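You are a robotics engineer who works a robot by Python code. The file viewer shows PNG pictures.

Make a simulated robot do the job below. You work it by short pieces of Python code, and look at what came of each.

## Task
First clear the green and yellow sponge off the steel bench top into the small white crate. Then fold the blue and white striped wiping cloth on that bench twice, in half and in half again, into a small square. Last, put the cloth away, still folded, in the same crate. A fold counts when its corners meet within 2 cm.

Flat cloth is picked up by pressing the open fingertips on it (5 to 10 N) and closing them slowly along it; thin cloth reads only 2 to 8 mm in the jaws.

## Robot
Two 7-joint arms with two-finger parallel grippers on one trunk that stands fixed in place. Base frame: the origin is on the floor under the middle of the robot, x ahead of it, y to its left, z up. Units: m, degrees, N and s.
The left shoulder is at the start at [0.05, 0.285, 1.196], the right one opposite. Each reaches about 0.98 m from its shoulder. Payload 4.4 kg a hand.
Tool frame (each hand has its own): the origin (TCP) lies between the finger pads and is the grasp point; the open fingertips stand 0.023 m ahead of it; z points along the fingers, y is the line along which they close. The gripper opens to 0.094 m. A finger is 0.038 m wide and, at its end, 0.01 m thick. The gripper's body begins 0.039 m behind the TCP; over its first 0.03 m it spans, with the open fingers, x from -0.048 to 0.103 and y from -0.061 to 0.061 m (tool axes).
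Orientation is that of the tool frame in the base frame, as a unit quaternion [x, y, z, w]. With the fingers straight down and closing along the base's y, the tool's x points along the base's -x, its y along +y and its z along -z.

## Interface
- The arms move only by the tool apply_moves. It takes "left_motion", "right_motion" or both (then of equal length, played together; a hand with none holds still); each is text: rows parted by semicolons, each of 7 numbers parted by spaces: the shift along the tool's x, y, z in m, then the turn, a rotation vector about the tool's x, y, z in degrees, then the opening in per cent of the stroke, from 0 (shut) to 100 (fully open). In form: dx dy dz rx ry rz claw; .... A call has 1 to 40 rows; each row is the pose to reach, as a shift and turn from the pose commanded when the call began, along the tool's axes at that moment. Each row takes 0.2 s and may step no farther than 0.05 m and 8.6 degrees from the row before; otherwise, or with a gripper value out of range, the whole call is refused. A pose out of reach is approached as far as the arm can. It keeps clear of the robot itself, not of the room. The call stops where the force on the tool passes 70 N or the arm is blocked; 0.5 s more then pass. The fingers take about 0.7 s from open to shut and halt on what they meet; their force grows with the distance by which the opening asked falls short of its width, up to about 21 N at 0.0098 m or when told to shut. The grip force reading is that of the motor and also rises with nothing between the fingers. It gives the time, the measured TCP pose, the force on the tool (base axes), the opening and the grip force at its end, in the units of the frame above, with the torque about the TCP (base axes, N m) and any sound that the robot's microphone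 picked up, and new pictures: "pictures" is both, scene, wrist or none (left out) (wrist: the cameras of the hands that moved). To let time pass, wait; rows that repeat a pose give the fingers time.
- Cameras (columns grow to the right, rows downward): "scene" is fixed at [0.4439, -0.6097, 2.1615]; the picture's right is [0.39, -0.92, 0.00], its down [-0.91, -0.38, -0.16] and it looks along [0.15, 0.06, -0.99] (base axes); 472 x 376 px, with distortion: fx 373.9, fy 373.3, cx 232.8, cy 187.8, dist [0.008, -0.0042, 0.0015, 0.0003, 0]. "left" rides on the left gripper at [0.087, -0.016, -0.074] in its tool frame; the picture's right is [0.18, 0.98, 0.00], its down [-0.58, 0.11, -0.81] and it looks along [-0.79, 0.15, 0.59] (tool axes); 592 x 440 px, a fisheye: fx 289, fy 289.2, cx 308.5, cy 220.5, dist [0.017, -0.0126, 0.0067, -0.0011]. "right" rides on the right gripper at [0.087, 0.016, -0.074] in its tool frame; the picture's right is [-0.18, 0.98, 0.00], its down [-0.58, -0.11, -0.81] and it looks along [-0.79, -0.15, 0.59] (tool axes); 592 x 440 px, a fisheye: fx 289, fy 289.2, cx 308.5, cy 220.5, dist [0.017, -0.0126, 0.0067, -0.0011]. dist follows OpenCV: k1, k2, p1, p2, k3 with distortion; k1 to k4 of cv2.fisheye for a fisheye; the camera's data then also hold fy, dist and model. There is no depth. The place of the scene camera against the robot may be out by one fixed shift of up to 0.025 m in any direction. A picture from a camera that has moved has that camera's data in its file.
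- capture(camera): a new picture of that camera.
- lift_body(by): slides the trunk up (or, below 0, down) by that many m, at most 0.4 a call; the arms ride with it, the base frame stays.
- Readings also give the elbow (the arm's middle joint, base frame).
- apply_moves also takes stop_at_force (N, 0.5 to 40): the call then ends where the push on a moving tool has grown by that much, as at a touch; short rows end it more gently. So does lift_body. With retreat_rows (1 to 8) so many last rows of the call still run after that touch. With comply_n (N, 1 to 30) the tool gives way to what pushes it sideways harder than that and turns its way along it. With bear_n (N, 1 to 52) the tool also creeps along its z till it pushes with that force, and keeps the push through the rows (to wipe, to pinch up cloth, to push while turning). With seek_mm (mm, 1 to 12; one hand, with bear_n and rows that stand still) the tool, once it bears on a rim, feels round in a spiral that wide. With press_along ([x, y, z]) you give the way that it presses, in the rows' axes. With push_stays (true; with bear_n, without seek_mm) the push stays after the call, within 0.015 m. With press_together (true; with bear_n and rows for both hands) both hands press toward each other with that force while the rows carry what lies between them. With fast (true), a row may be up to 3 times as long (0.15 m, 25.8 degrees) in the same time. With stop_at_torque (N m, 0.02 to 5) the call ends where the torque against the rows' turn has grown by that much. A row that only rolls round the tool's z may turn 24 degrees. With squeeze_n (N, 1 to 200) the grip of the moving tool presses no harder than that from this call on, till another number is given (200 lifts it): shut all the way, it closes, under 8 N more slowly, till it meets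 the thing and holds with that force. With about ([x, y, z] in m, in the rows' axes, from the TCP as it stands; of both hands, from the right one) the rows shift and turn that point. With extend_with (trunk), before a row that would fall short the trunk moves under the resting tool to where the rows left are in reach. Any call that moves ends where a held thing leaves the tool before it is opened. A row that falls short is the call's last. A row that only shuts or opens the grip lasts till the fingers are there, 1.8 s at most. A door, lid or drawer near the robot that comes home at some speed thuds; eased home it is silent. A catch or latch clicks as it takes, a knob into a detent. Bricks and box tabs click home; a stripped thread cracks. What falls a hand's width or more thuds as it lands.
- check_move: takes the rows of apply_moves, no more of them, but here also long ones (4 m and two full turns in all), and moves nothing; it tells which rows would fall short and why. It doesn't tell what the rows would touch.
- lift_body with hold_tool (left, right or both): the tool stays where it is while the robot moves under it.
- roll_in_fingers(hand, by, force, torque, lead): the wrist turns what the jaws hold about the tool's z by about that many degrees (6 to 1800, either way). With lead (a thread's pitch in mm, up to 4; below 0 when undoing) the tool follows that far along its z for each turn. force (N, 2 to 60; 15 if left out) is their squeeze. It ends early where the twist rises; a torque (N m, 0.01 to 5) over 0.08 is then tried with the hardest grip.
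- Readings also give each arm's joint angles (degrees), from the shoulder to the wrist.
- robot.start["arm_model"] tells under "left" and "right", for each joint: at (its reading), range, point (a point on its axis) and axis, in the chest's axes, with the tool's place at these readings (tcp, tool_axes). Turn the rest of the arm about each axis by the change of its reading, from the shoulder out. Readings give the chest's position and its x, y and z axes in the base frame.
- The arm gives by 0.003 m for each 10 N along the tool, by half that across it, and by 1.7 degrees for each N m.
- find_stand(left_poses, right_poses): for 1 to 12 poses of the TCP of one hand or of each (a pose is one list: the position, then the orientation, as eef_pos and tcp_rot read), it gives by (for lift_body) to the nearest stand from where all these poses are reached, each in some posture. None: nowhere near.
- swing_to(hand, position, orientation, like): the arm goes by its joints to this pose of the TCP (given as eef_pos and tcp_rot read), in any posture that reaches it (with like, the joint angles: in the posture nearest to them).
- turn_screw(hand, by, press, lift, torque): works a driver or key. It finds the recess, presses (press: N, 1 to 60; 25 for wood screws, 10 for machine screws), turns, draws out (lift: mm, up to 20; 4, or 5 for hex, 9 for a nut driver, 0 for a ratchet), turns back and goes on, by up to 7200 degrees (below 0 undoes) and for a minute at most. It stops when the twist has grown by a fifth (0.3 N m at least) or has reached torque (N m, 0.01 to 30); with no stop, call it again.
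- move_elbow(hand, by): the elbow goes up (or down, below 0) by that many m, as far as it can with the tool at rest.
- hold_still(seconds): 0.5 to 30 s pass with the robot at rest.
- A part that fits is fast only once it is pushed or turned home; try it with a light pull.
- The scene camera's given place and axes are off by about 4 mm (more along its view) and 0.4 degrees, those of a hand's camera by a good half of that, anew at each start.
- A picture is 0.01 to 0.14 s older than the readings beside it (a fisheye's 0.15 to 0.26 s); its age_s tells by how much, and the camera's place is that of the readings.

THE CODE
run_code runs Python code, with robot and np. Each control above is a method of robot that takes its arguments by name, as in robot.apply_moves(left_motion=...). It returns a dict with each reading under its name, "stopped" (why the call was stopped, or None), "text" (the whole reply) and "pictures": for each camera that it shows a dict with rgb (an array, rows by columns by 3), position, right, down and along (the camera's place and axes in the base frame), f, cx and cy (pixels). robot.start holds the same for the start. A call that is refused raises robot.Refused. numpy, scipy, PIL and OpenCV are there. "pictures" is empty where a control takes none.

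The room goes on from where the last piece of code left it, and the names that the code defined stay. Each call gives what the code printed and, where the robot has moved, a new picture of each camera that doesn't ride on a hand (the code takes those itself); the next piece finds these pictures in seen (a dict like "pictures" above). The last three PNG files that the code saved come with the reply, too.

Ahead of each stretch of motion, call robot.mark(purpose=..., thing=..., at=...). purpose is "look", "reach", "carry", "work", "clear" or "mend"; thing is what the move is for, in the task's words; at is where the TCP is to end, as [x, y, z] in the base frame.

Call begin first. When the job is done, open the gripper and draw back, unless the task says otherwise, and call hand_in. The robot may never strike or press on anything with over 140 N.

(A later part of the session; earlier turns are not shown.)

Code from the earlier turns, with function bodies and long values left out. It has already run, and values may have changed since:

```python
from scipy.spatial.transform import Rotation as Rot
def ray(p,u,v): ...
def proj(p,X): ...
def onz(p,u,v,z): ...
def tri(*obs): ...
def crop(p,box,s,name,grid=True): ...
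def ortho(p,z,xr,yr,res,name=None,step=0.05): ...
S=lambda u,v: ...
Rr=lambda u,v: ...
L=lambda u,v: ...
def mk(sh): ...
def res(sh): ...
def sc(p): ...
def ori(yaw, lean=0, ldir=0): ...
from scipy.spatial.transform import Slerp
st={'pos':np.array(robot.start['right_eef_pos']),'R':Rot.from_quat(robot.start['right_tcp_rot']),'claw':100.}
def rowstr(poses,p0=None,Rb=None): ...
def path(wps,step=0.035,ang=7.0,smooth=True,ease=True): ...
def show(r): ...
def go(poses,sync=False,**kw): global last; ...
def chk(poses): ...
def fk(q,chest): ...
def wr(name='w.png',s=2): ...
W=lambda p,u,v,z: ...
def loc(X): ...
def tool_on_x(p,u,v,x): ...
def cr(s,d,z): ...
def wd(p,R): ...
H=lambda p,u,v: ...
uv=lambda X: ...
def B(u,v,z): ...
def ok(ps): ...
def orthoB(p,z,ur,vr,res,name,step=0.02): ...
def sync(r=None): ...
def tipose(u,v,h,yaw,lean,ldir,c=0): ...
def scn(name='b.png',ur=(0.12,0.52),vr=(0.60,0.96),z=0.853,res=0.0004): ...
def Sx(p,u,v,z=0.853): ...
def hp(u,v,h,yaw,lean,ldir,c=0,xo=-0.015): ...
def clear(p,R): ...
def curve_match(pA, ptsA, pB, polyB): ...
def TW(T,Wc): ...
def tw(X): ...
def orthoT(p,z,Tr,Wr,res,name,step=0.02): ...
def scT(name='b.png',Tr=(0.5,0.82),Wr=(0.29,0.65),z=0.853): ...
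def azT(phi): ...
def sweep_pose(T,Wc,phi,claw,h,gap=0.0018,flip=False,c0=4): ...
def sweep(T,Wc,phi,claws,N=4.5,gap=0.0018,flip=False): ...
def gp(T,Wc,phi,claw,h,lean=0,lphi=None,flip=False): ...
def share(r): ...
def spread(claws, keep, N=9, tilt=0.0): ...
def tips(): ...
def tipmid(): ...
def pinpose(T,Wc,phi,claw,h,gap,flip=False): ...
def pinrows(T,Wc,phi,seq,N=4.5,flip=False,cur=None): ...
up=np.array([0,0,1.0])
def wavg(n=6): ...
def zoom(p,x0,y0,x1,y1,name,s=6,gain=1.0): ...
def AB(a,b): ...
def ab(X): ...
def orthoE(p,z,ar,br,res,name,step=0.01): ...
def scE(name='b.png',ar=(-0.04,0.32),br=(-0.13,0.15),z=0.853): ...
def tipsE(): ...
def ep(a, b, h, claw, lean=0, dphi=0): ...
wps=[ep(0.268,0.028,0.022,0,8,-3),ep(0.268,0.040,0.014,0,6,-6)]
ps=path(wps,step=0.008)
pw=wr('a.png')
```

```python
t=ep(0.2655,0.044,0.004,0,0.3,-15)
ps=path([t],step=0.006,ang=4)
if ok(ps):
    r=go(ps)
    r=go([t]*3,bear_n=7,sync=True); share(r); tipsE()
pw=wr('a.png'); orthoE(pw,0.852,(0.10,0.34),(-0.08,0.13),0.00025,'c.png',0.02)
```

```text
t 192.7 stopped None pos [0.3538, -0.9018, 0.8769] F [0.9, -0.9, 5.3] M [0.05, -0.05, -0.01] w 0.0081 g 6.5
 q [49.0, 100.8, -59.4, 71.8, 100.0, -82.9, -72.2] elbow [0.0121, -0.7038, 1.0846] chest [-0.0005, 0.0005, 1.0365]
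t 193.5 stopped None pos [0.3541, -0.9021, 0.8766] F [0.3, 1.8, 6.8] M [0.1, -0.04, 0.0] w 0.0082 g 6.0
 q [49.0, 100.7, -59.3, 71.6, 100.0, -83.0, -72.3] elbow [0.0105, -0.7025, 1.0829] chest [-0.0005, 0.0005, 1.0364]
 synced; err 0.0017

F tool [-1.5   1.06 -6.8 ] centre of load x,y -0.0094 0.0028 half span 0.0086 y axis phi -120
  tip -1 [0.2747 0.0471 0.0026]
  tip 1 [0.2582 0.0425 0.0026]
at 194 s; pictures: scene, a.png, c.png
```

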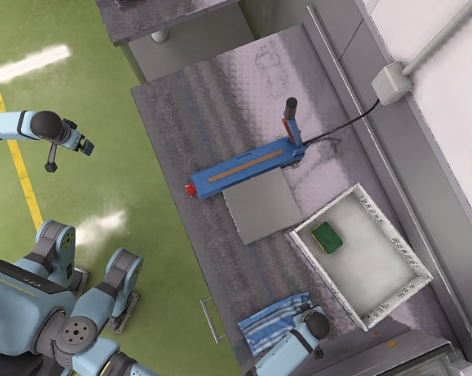

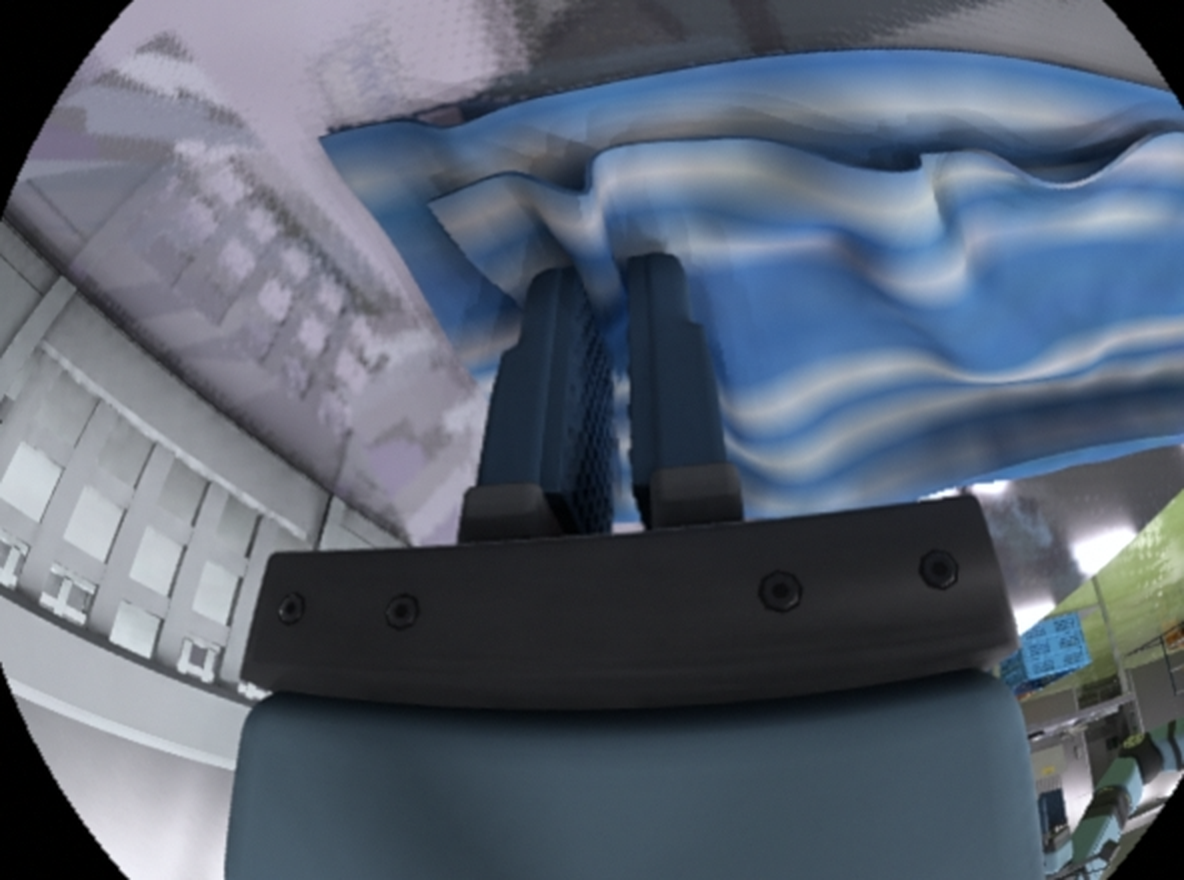

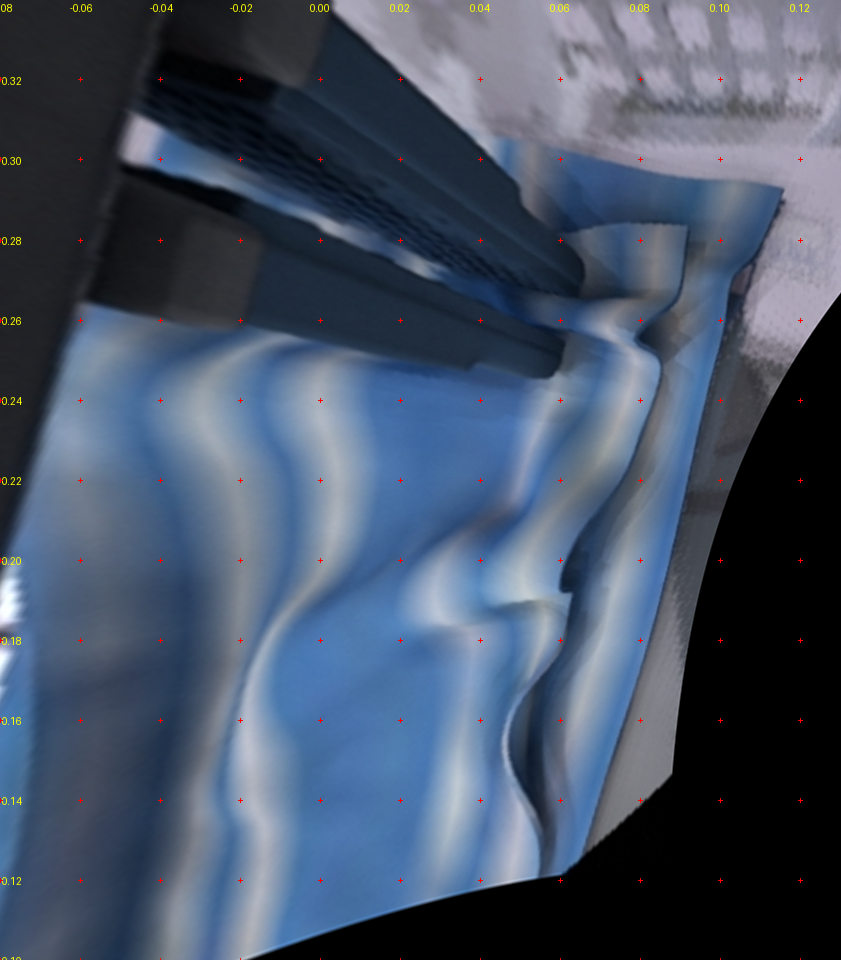

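```python
st['claw']=8.7
r=spread([14,20,26,31,34,34],keep=+1,N=7,tilt=0.5); tipsE()
pw=wr('a.png'); orthoE(pw,0.852,(0.10,0.34),(-0.08,0.13),0.00025,'c.png',0.02); ps_=scE(ar=(0.0,0.36))
```

```text
t 195.1 stopped None pos [0.3606, -0.9108, 0.875] F [-0.6, 1.5, 6.2] M [0.0, -0.02, 0.02] w 0.0317 g 0.1
 q [49.1, 99.0, -58.2, 69.1, 98.6, -83.5, -73.1] elbow [0.0172, -0.7025, 1.0753] chest [-0.0005, 0.0007, 1.0364]
 synced; err 0.0025

F tool [-0.63  1.43 -6.21] centre of load x,y 0.0 -0.0076 half span 0.0204 y axis phi -120
  tip -1 [0.2963 0.0546 0.0012]
  tip 1 [0.257  0.0439 0.0008]
at 195 s; pictures: scene, a.png, c.png, b.png
```

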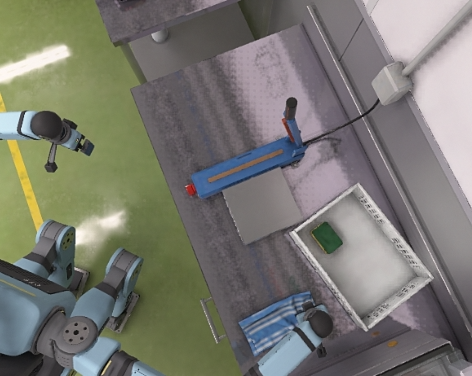

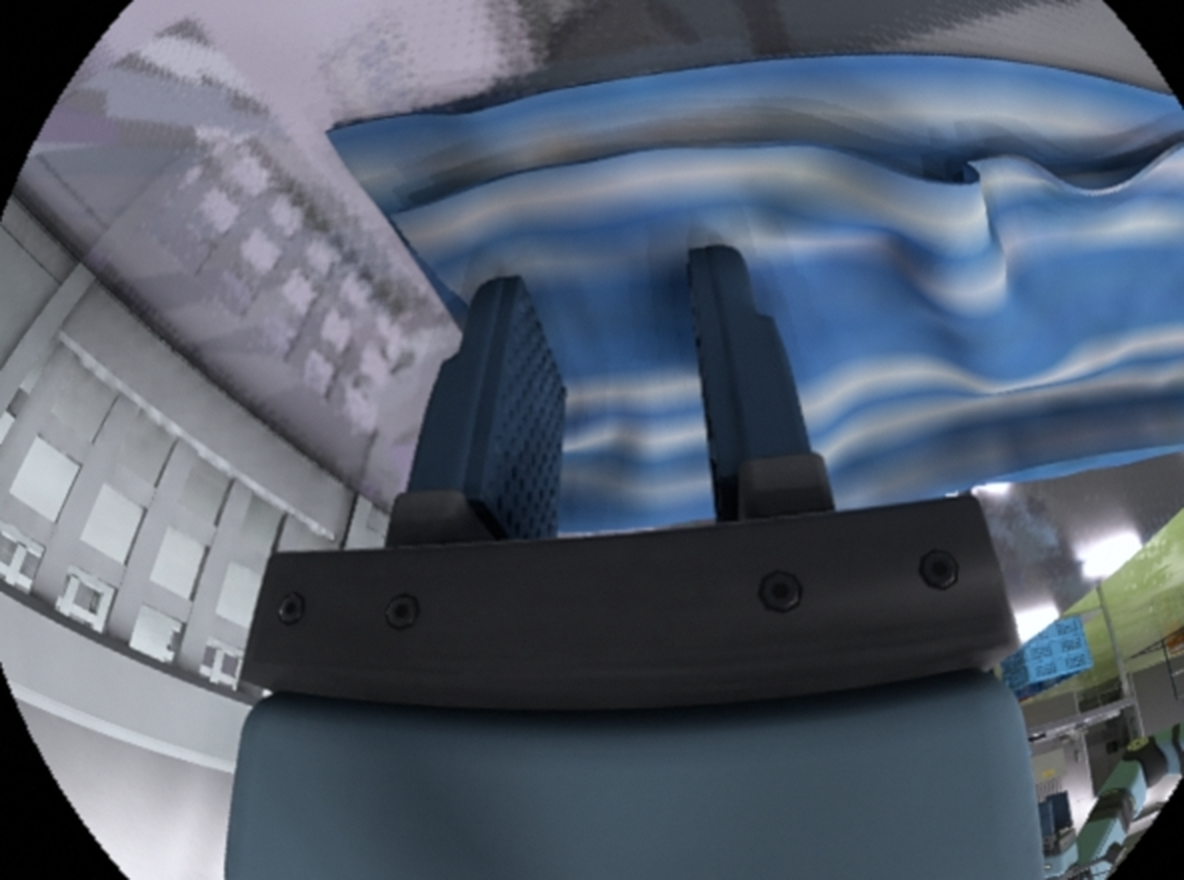

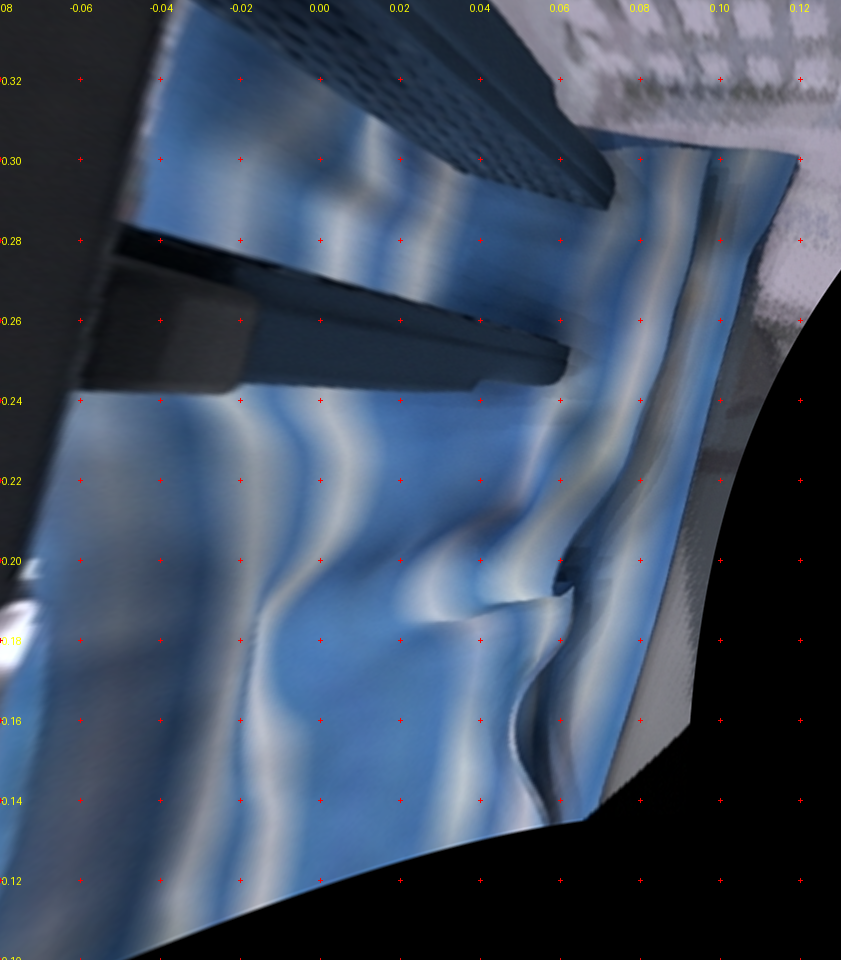

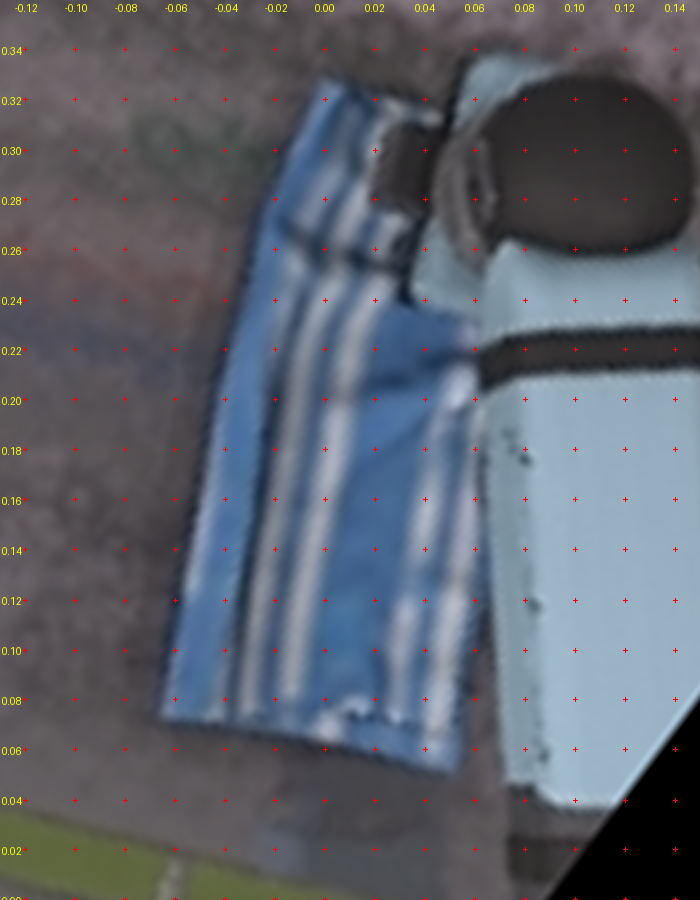

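```python
OE=np.array(AB(0.062,-0.007)); PE=61.0; eE=np.array([np.cos(np.radians(PE)),np.sin(np.radians(PE))]); nE=np.array([eE[1],-eE[0]])
p0=st['pos'].copy(); Ra=st['R']; print(ab(p0))
t=pinpose(*AB(0.170,0.024),PE+180,78,0.004,0.0002,flip=True)
print((t[1].inv()*Ra).magnitude())
robot.mark(purpose='mend',thing='cloth: smooth the ruck out of the upper layer',at=list(t[0]))
ps=path([(p0+up*0.016,Ra,36),((p0+t[0])/2+up*0.034,t[1],60),(t[0]+up*0.022,t[1],78),t],step=0.02)
if ok(ps):
    r=go(ps)
    r=go([t]*3,bear_n=7,sync=True); share(r); tipsE()
pw=wr('a.png'); orthoE(pw,0.852,(-0.02,0.28),(-0.10,0.10),0.0003,'c.png',0.02)
```

```text
[0.2216 0.0007 0.024 ]
0.02150720308013309
t 197.0 stopped None pos [0.2792, -0.8627, 0.876] F [-0.2, -0.2, 1.6] M [-0.01, -0.03, -0.02] w 0.0735 g 0.1
 q [51.1, 113.3, -69.5, 87.0, 105.7, -75.6, -70.9] elbow [-0.0624, -0.6747, 1.1353] chest [-0.0004, -0.0005, 1.0351]
t 197.8 stopped None pos [0.2783, -0.8621, 0.8751] F [-0.2, -0.7, 7.8] M [-0.09, 0.01, 0.04] w 0.0735 g 0.0
 q [51.1, 113.3, -69.7, 87.1, 105.6, -75.2, -70.8] elbow [-0.0624, -0.6747, 1.1353] chest [0.0007, 0.0005, 1.0342]
 synced; err 0.0033

F tool [ 0.65 -0.35 -7.8 ] centre of load x,y 0.0072 -0.0062 half span 0.0412 y axis phi -119
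  tip -1 [0.1701 0.024  0.0011]
  tip 1 [0.0875 0.0238 0.0011]
at 198 s; pictures: scene, a.png, c.png
```

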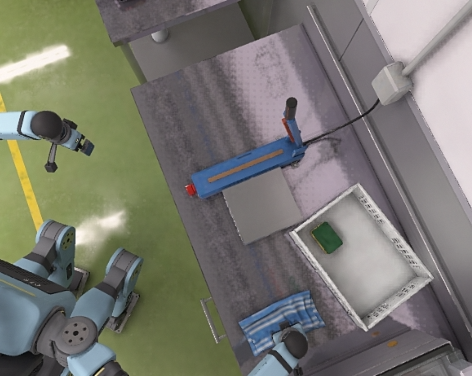

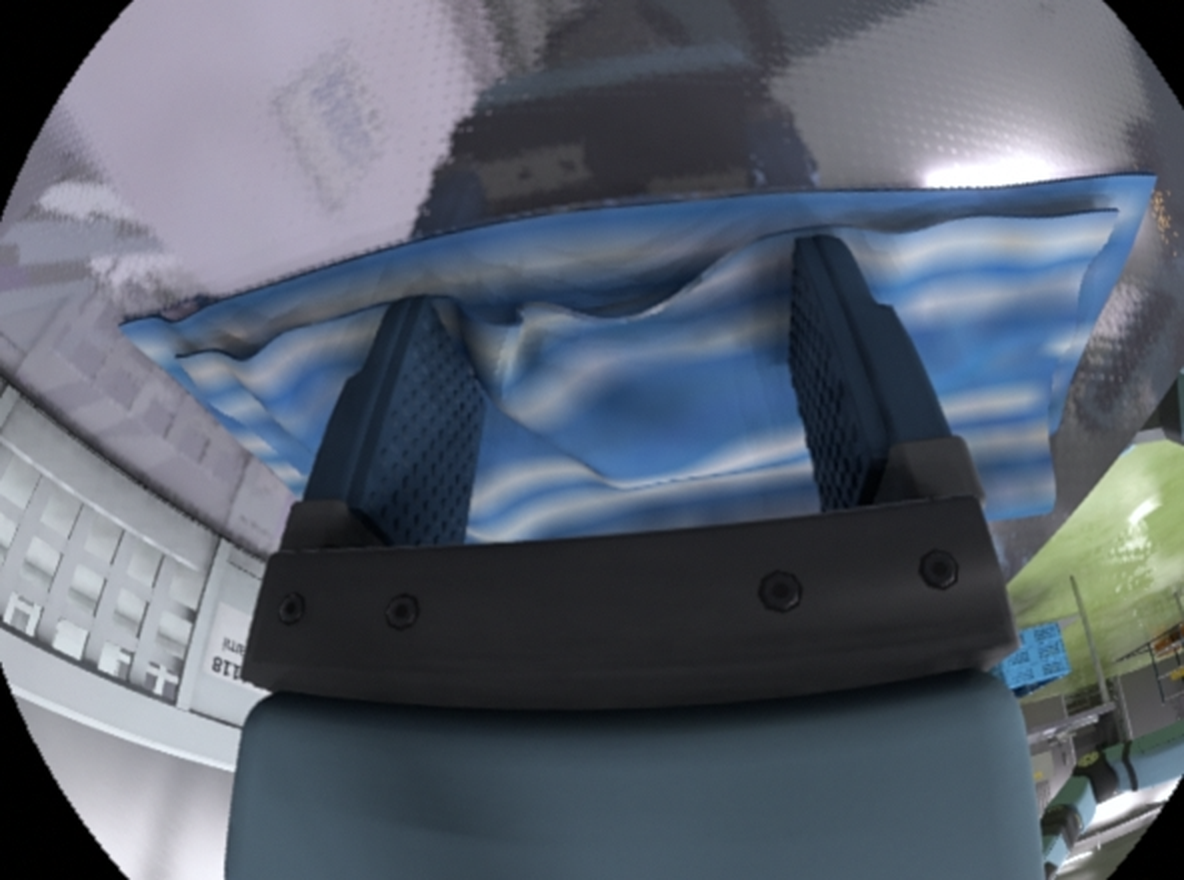

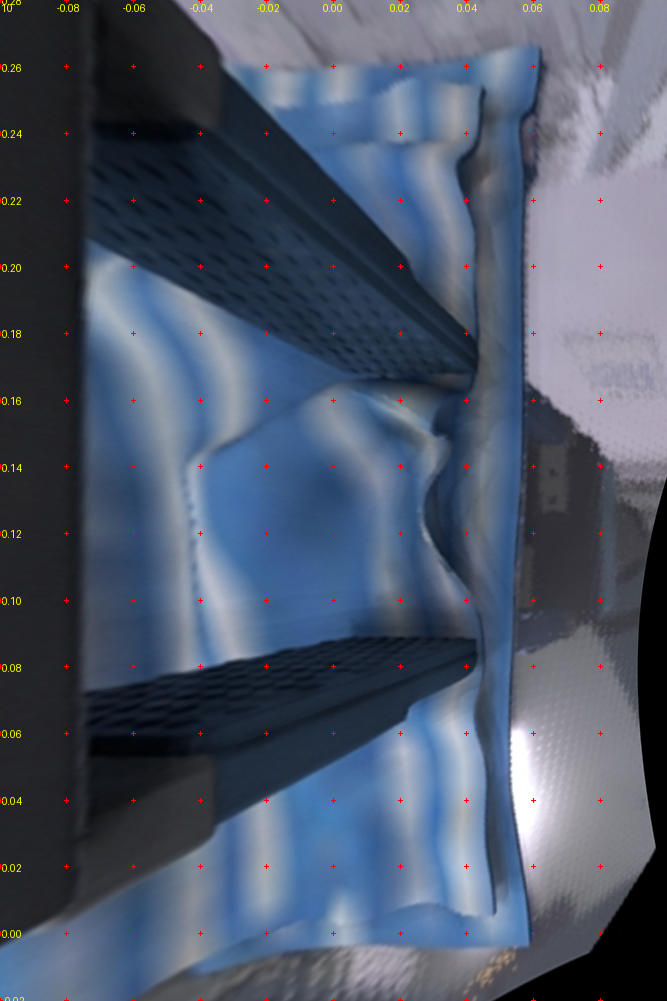

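```python
r=spread([84,90,95,100,100],keep=-1,N=8,tilt=-0.5); tipsE()
pw=wr('a.png'); orthoE(pw,0.852,(-0.02,0.28),(-0.10,0.10),0.0003,'c.png',0.02); ps_=scE(ar=(-0.04,0.30))
```

```text
t 199.0 stopped None pos [0.273, -0.8555, 0.8756] F [1.0, -0.5, 7.8] M [-0.32, -0.19, -0.01] w 0.094 g 0.5
 q [51.2, 114.5, -70.3, 88.8, 106.0, -74.9, -70.7] elbow [-0.0705, -0.6765, 1.1392] chest [0.0006, 0.0006, 1.0341]
 synced; err 0.0022

F tool [-0.31 -1.02 -7.81] centre of load x,y 0.0132 -0.0431 half span 0.0515 y axis phi -119
  tip -1 [0.1718 0.0227 0.0013]
  tip 1 [0.0688 0.0233 0.0019]
at 199 s; pictures: scene, a.png, c.png, b.png
```

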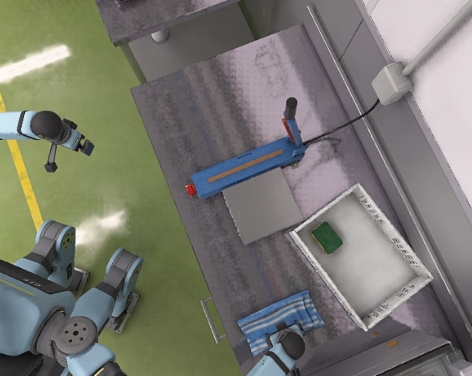

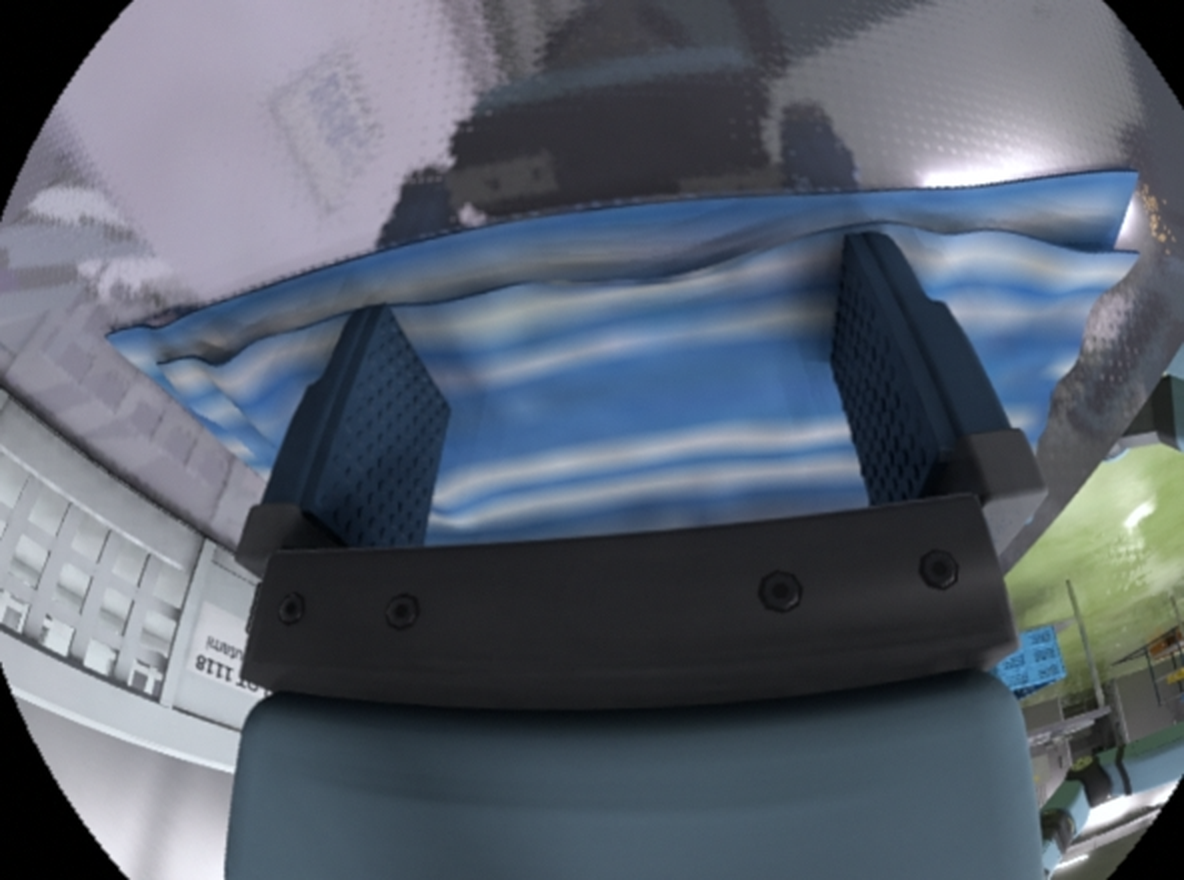

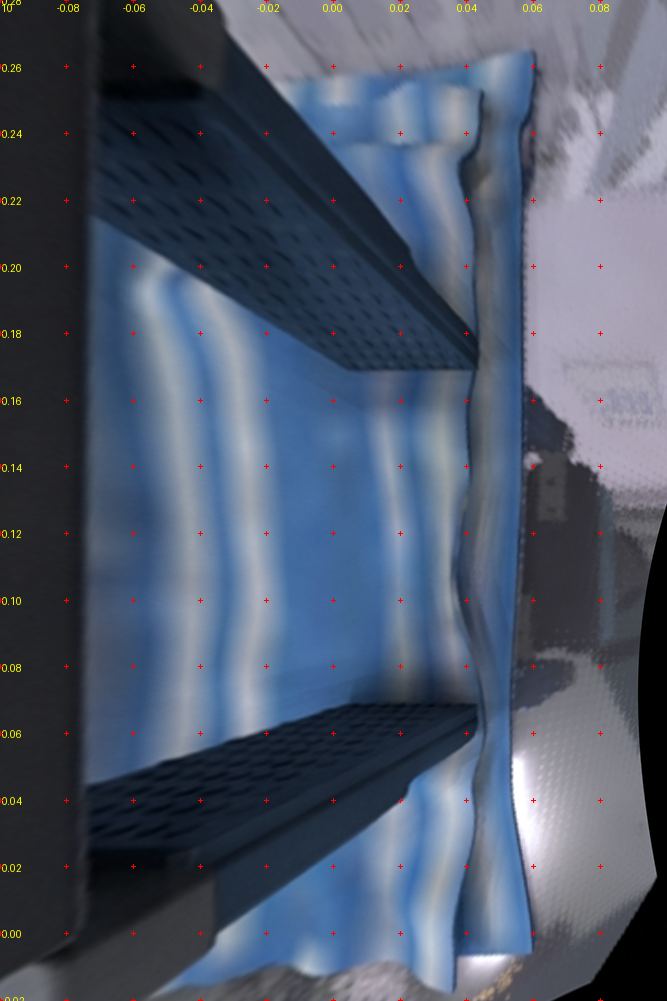

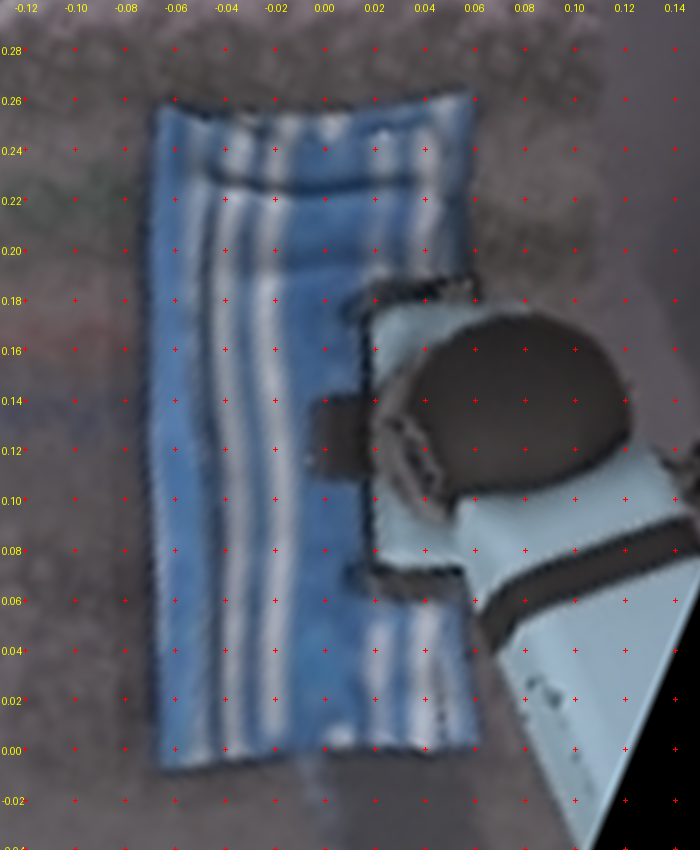

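```python
p0=st['pos'].copy(); Ra=st['R']
t=ep(0.2165,0.010,0.016,48)
robot.mark(purpose='reach',thing='cloth: far end, for the second fold',at=list(ep(0.2165,0.010,0.001,48)[0]))
ps=path([(p0+up*0.02,Ra,98),ep(0.175,0.016,0.036,70),ep(0.2155,0.010,0.028,50),t],step=0.022)
if ok(ps): r=go(ps); tipsE()
pw=wr('a.png'); orthoE(pw,0.852,(0.10,0.29),(-0.10,0.09),0.0002,'c.png',0.01); ps_=scE(ar=(-0.04,0.30))
```

```text
t 201.1 stopped None pos [0.351, -0.9158, 0.8855] F [0.9, 0.4, -0.5] M [0.0, 0.0, 0.02] w 0.0498 g 0.1
 q [48.0, 100.0, -56.9, 68.5, 99.6, -85.3, -75.0] elbow [0.0156, -0.7046, 1.0849] chest [0.0008, -0.0009, 1.0361]
  tip -1 [0.2475 0.011  0.0111]
  tip 1 [0.1886 0.0109 0.0119]
at 201 s; pictures: scene, a.png, c.png, b.png
```

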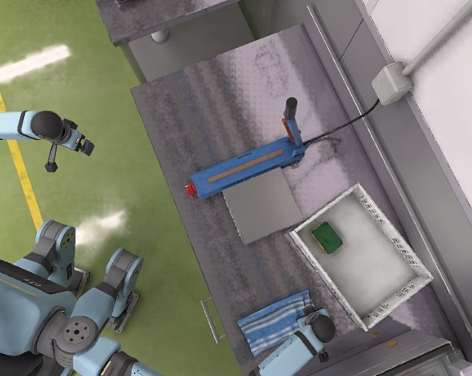

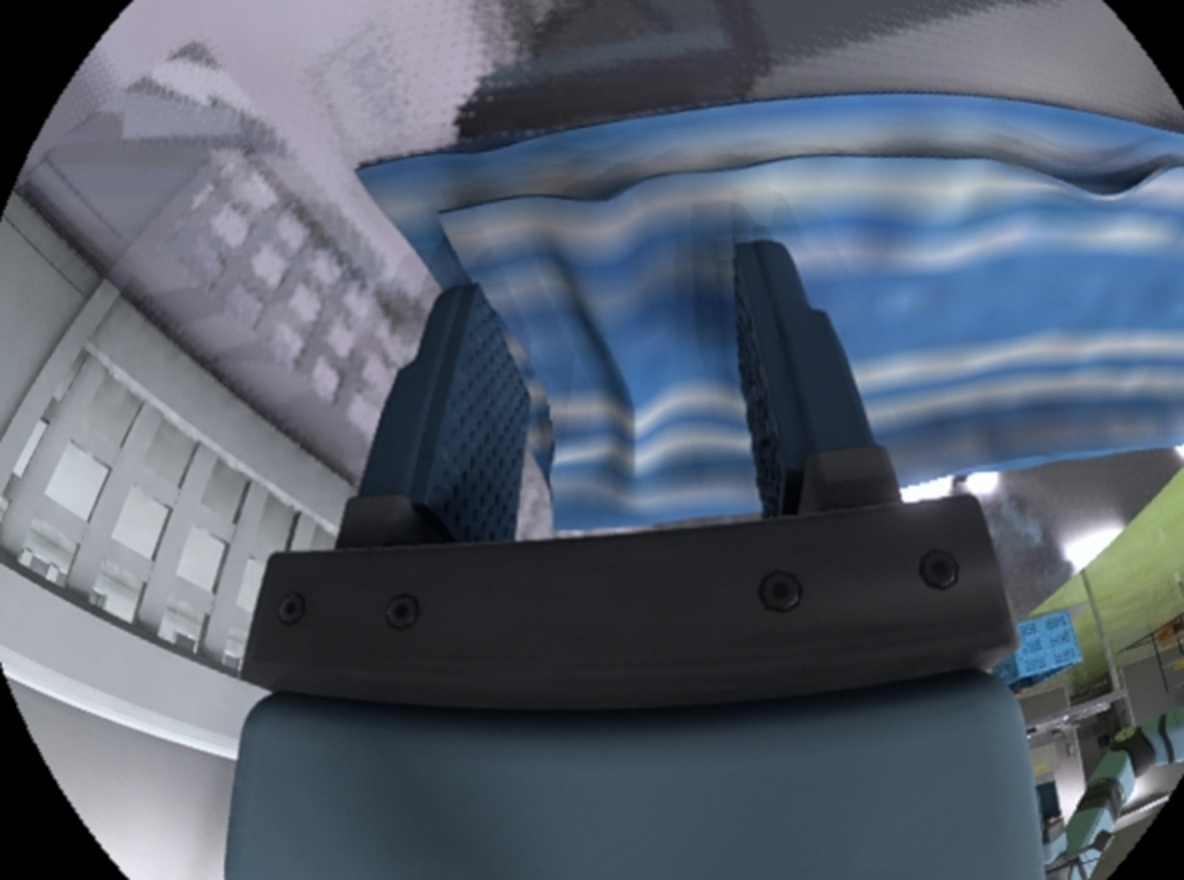

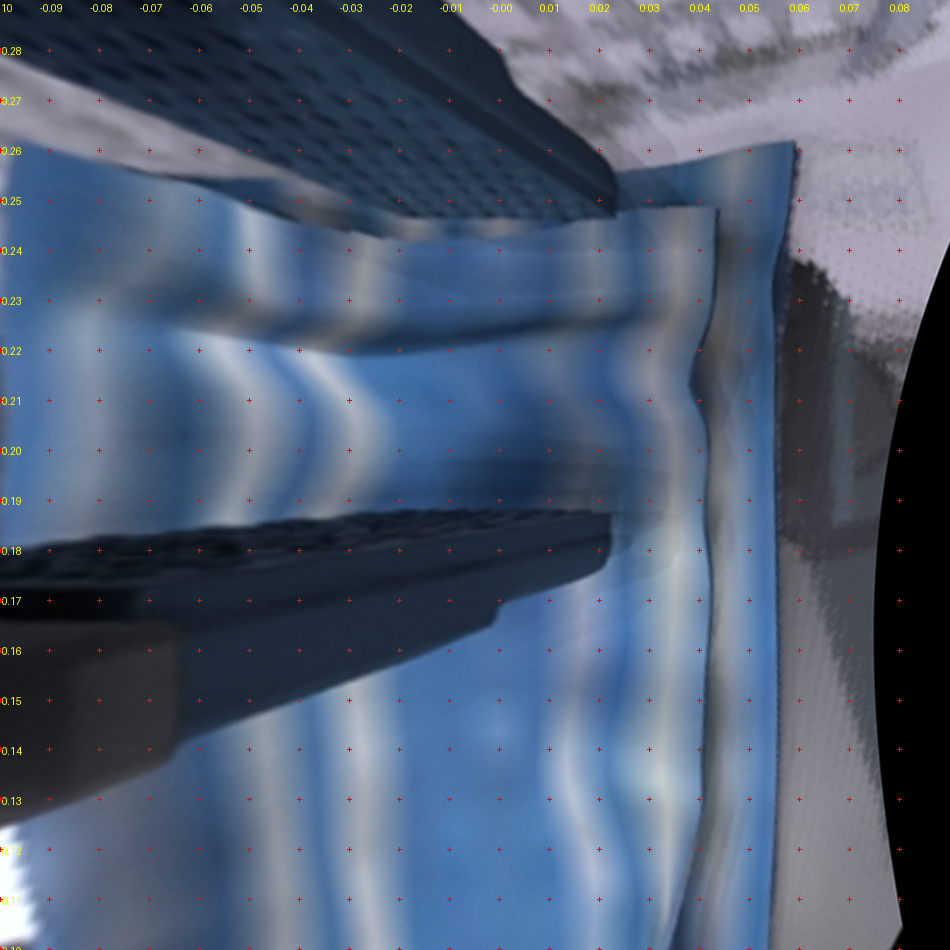

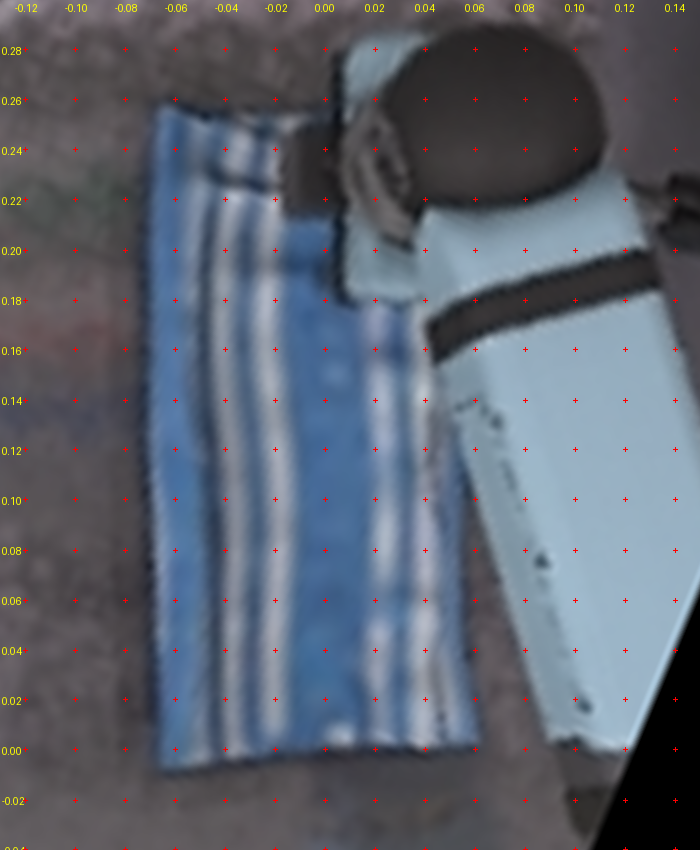

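```python
t=ep(0.2105,0.011,0.003,53,0.3)
ps=[ep(0.212,0.011,0.013,53),ep(0.2105,0.011,0.008,53,0.3),t]
if ok(ps):
    r=go(ps,squeeze_n=200)
    r=go([t]*3,bear_n=7,sync=True); share(r); tipsE()
    r=spread([59,64.5,64.5],keep=+1,N=7,tilt=0.3); tipsE()
pw=wr('a.png'); orthoE(pw,0.852,(0.10,0.29),(-0.10,0.09),0.0002,'c.png',0.01)
```

```text
t 202.1 stopped None pos [0.3438, -0.911, 0.8753] F [1.0, 0.1, 5.9] M [-0.07, -0.09, 0.04] w 0.05 g 0.8
 q [47.6, 101.3, -59.2, 70.6, 101.0, -82.3, -74.5] elbow [0.0087, -0.7017, 1.0885] chest [-0.0012, 0.0017, 1.0349]
t 202.9 stopped None pos [0.3439, -0.911, 0.8752] F [0.1, 0.5, 5.9] M [-0.08, -0.07, 0.01] w 0.05 g 0.2
 q [47.6, 101.3, -59.3, 70.5, 101.1, -82.2, -74.5] elbow [0.0087, -0.7017, 1.0885] chest [-0.0014, 0.0019, 1.0348]
 synced; err 0.0024

F tool [-0.41  0.29 -5.9 ] centre of load x,y 0.0028 -0.0191 half span 0.0295 y axis phi -119
  tip -1 [0.2394 0.0127 0.0012]
  tip 1 [0.1804 0.0125 0.0012]
t 203.7 stopped None pos [0.3484, -0.914, 0.8758] F [-1.0, 0.4, 7.2] M [-0.07, 0.02, -0.02] w 0.0603 g 0.0
 q [47.6, 100.7, -58.8, 69.6, 100.6, -82.4, -74.7] elbow [0.0134, -0.7035, 1.0842] chest [-0.0015, 0.0019, 1.0348]
 synced; err 0.0012

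F tool [ 0.4   0.97 -7.2 ] centre of load x,y 0.0076 -0.008 half span 0.0347 y axis phi -119
  tip -1 [0.2499 0.0117 0.0019]
  tip 1 [0.1806 0.0113 0.0017]
at 204 s; pictures: scene, a.png, c.png
```

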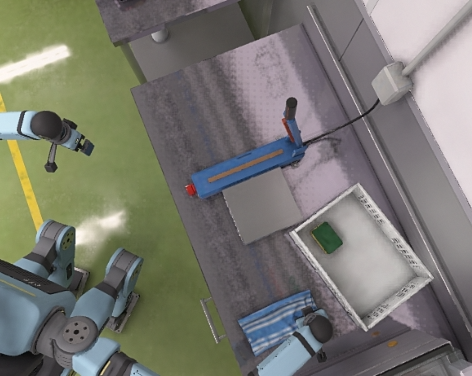

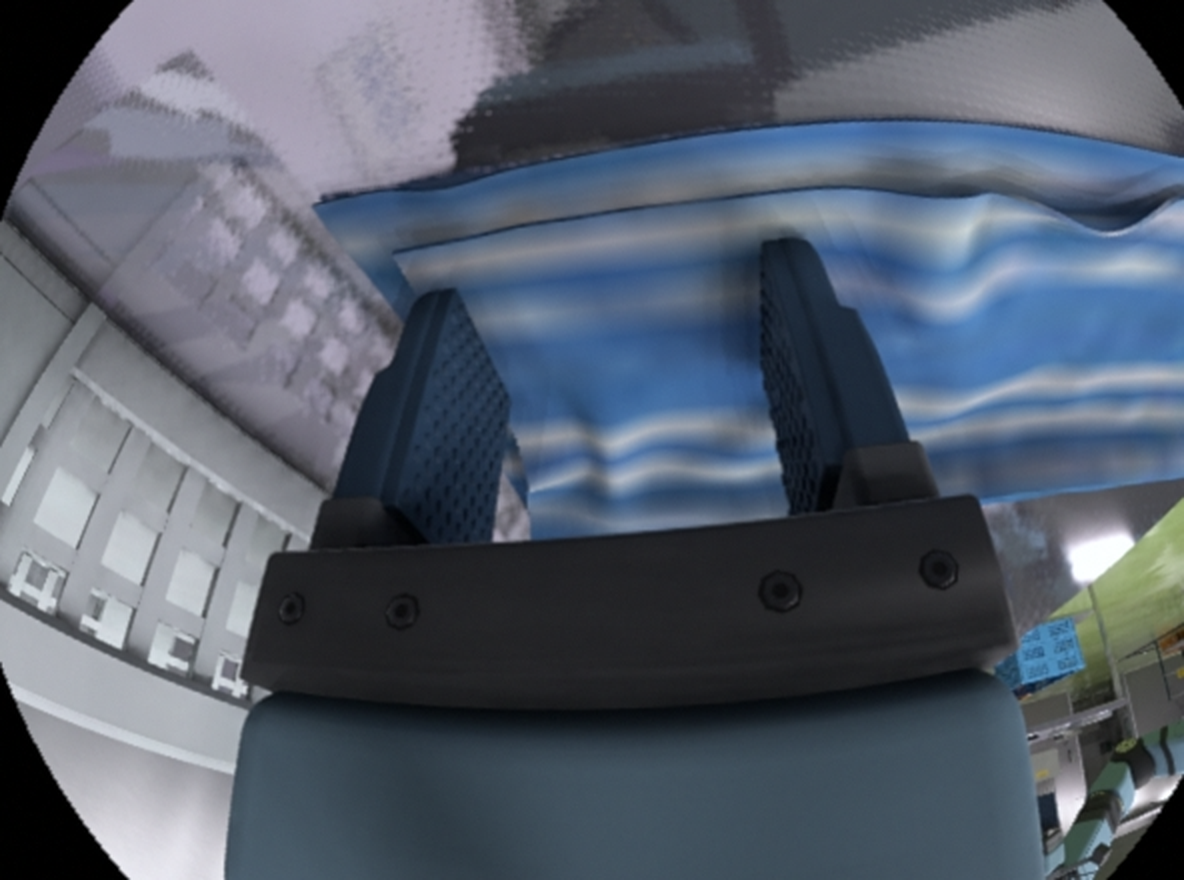

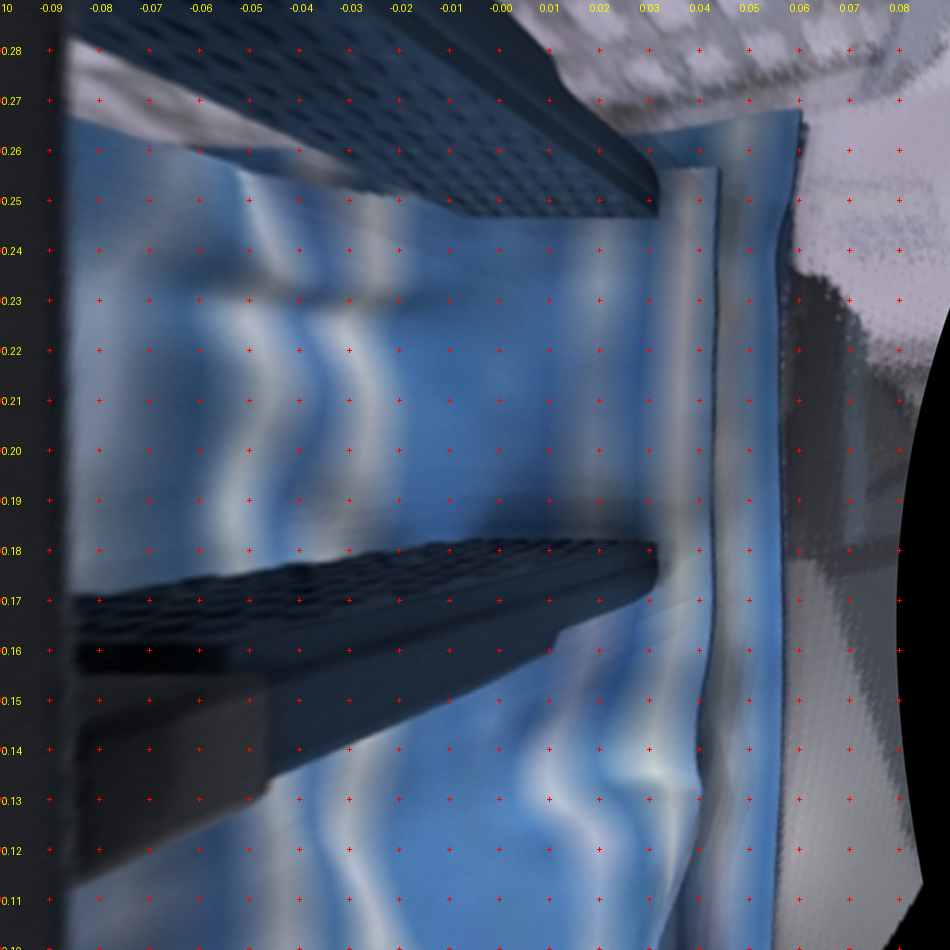

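```python
def hop(t,lift=0.02,N=7,step=0.018):
    p0=st['pos'].copy(); Ra=st['R']; c0=st['claw']
    ps=path([(p0+up*lift*0.7,Ra,c0),((p0+t[0])/2+up*lift*1.15,Slerp([0,1],Rot.concatenate([Ra,t[1]]))(0.6),(c0+t[2])/2),(t[0]+up*lift*0.7,t[1],t[2]),t],step=step)
    if not ok(ps): return None
    go(ps); r=go([t]*3,bear_n=N,sync=True); share(r); tipsE(); return r
t=ep(0.138,0.016,0.004,75,0.9)
robot.mark(purpose='mend',thing='cloth: smooth the upper layer toward the far edge',at=list(t[0]))
r=hop(t,0.022,8)
pw=wr('a.png'); orthoE(pw,0.852,(-0.02,0.29),(-0.10,0.09),0.0003,'c.png',0.02)
```

```text
t 206.0 stopped None pos [0.2906, -0.8634, 0.874] F [-1.0, 0.5, 5.1] M [0.04, 0.16, 0.0] w 0.0709 g 0.1
 q [49.2, 112.4, -67.8, 86.2, 105.6, -74.9, -70.8] elbow [-0.0533, -0.6816, 1.1334] chest [-0.0012, 0.0015, 1.0348]
t 206.9 stopped None pos [0.2906, -0.8634, 0.8739] F [-0.3, 0.4, 7.3] M [0.13, 0.18, -0.02] w 0.0701 g 0.0
 q [49.2, 112.3, -67.8, 86.1, 105.6, -75.0, -70.8] elbow [-0.0542, -0.6828, 1.1333] chest [-0.0014, 0.002, 1.0349]
 synced; err 0.0041

F tool [-0.03  0.47 -7.3 ] centre of load x,y 0.0046 0.0286 half span 0.0395 y axis phi -119
  tip -1 [1.781e-01 1.600e-02 1.000e-04]
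  tip 1 [ 0.099   0.0165 -0.0003]
at 207 s; pictures: scene, a.png, c.png
```

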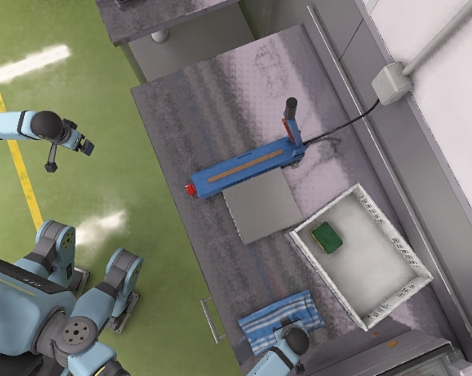

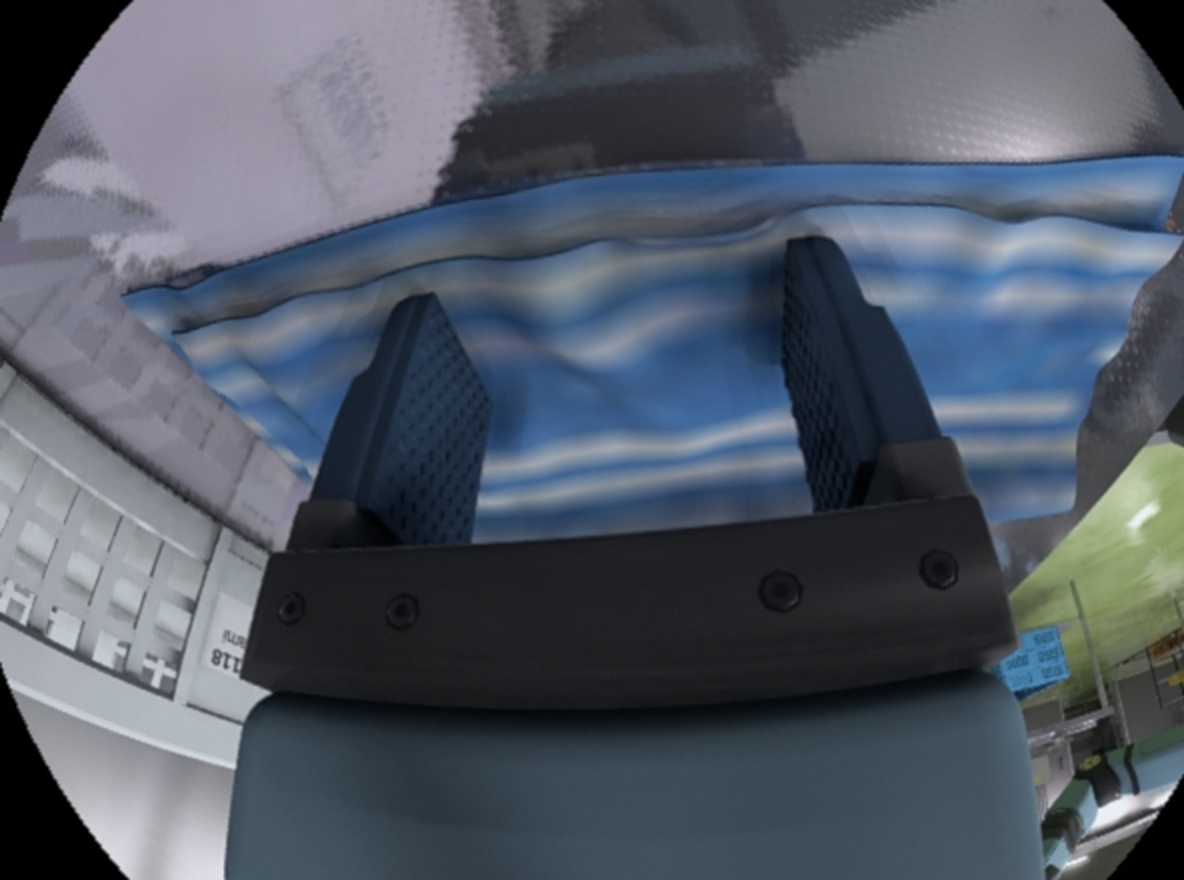

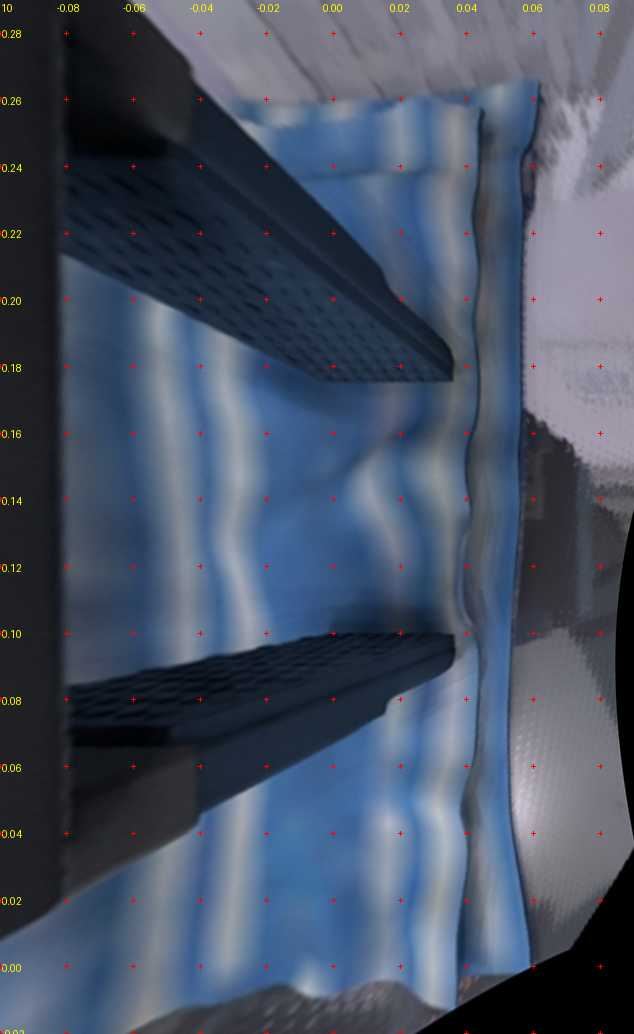

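```python
r=spread([80,84,84],keep=+1,N=8,tilt=0.0); tipsE()
pw=wr('a.png'); orthoE(pw,0.852,(-0.02,0.29),(-0.10,0.09),0.0003,'b.png',0.02)
t=ep(0.2185,0.011,0.004,57,0.9)
robot.mark(purpose='reach',thing='cloth: far end, for the second fold',at=list(t[0]))
r=hop(t,0.022,8)
pw=wr('a.png'); orthoE(pw,0.852,(0.10,0.29),(-0.10,0.09),0.0002,'c.png',0.01)
```

```text
t 208.0 stopped None pos [0.2924, -0.8668, 0.8761] F [0.2, -1.1, 7.8] M [0.14, 0.17, -0.01] w 0.0788 g 0.1
 q [49.1, 111.7, -67.4, 85.2, 105.6, -75.4, -70.9] elbow [-0.0503, -0.683, 1.1305] chest [-0.0014, 0.0018, 1.0348]
 synced; err 0.0026

F tool [ 0.68 -0.95 -7.79] centre of load x,y 0.0005 0.031 half span 0.0439 y axis phi -119
  tip -1 [0.1863 0.0173 0.0023]
  tip 1 [0.0984 0.0174 0.0019]
t 210.0 stopped None pos [0.3513, -0.9158, 0.8769] F [-0.5, -0.1, 2.8] M [0.04, 0.05, -0.04] w 0.0538 g 0.0
 q [47.1, 100.6, -58.1, 69.5, 100.4, -81.4, -75.0] elbow [0.0154, -0.7028, 1.087] chest [-0.0013, 0.0016, 1.0349]
t 210.8 stopped None pos [0.3511, -0.9157, 0.8766] F [0.4, -0.8, 7.9] M [0.12, 0.18, 0.03] w 0.0533 g 0.0
 q [47.0, 100.5, -58.1, 69.4, 100.4, -81.4, -75.0] elbow [0.0154, -0.7028, 1.087] chest [-0.0013, 0.0018, 1.0349]
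 synced; err 0.0015

F tool [ 0.26 -1.03 -7.88] centre of load x,y 0.0043 0.03 half span 0.0312 y axis phi -119
  tip -1 [0.25   0.0107 0.0033]
  tip 1 [0.1877 0.0108 0.0019]
at 211 s; pictures: scene, b.png, a.png, c.png
```

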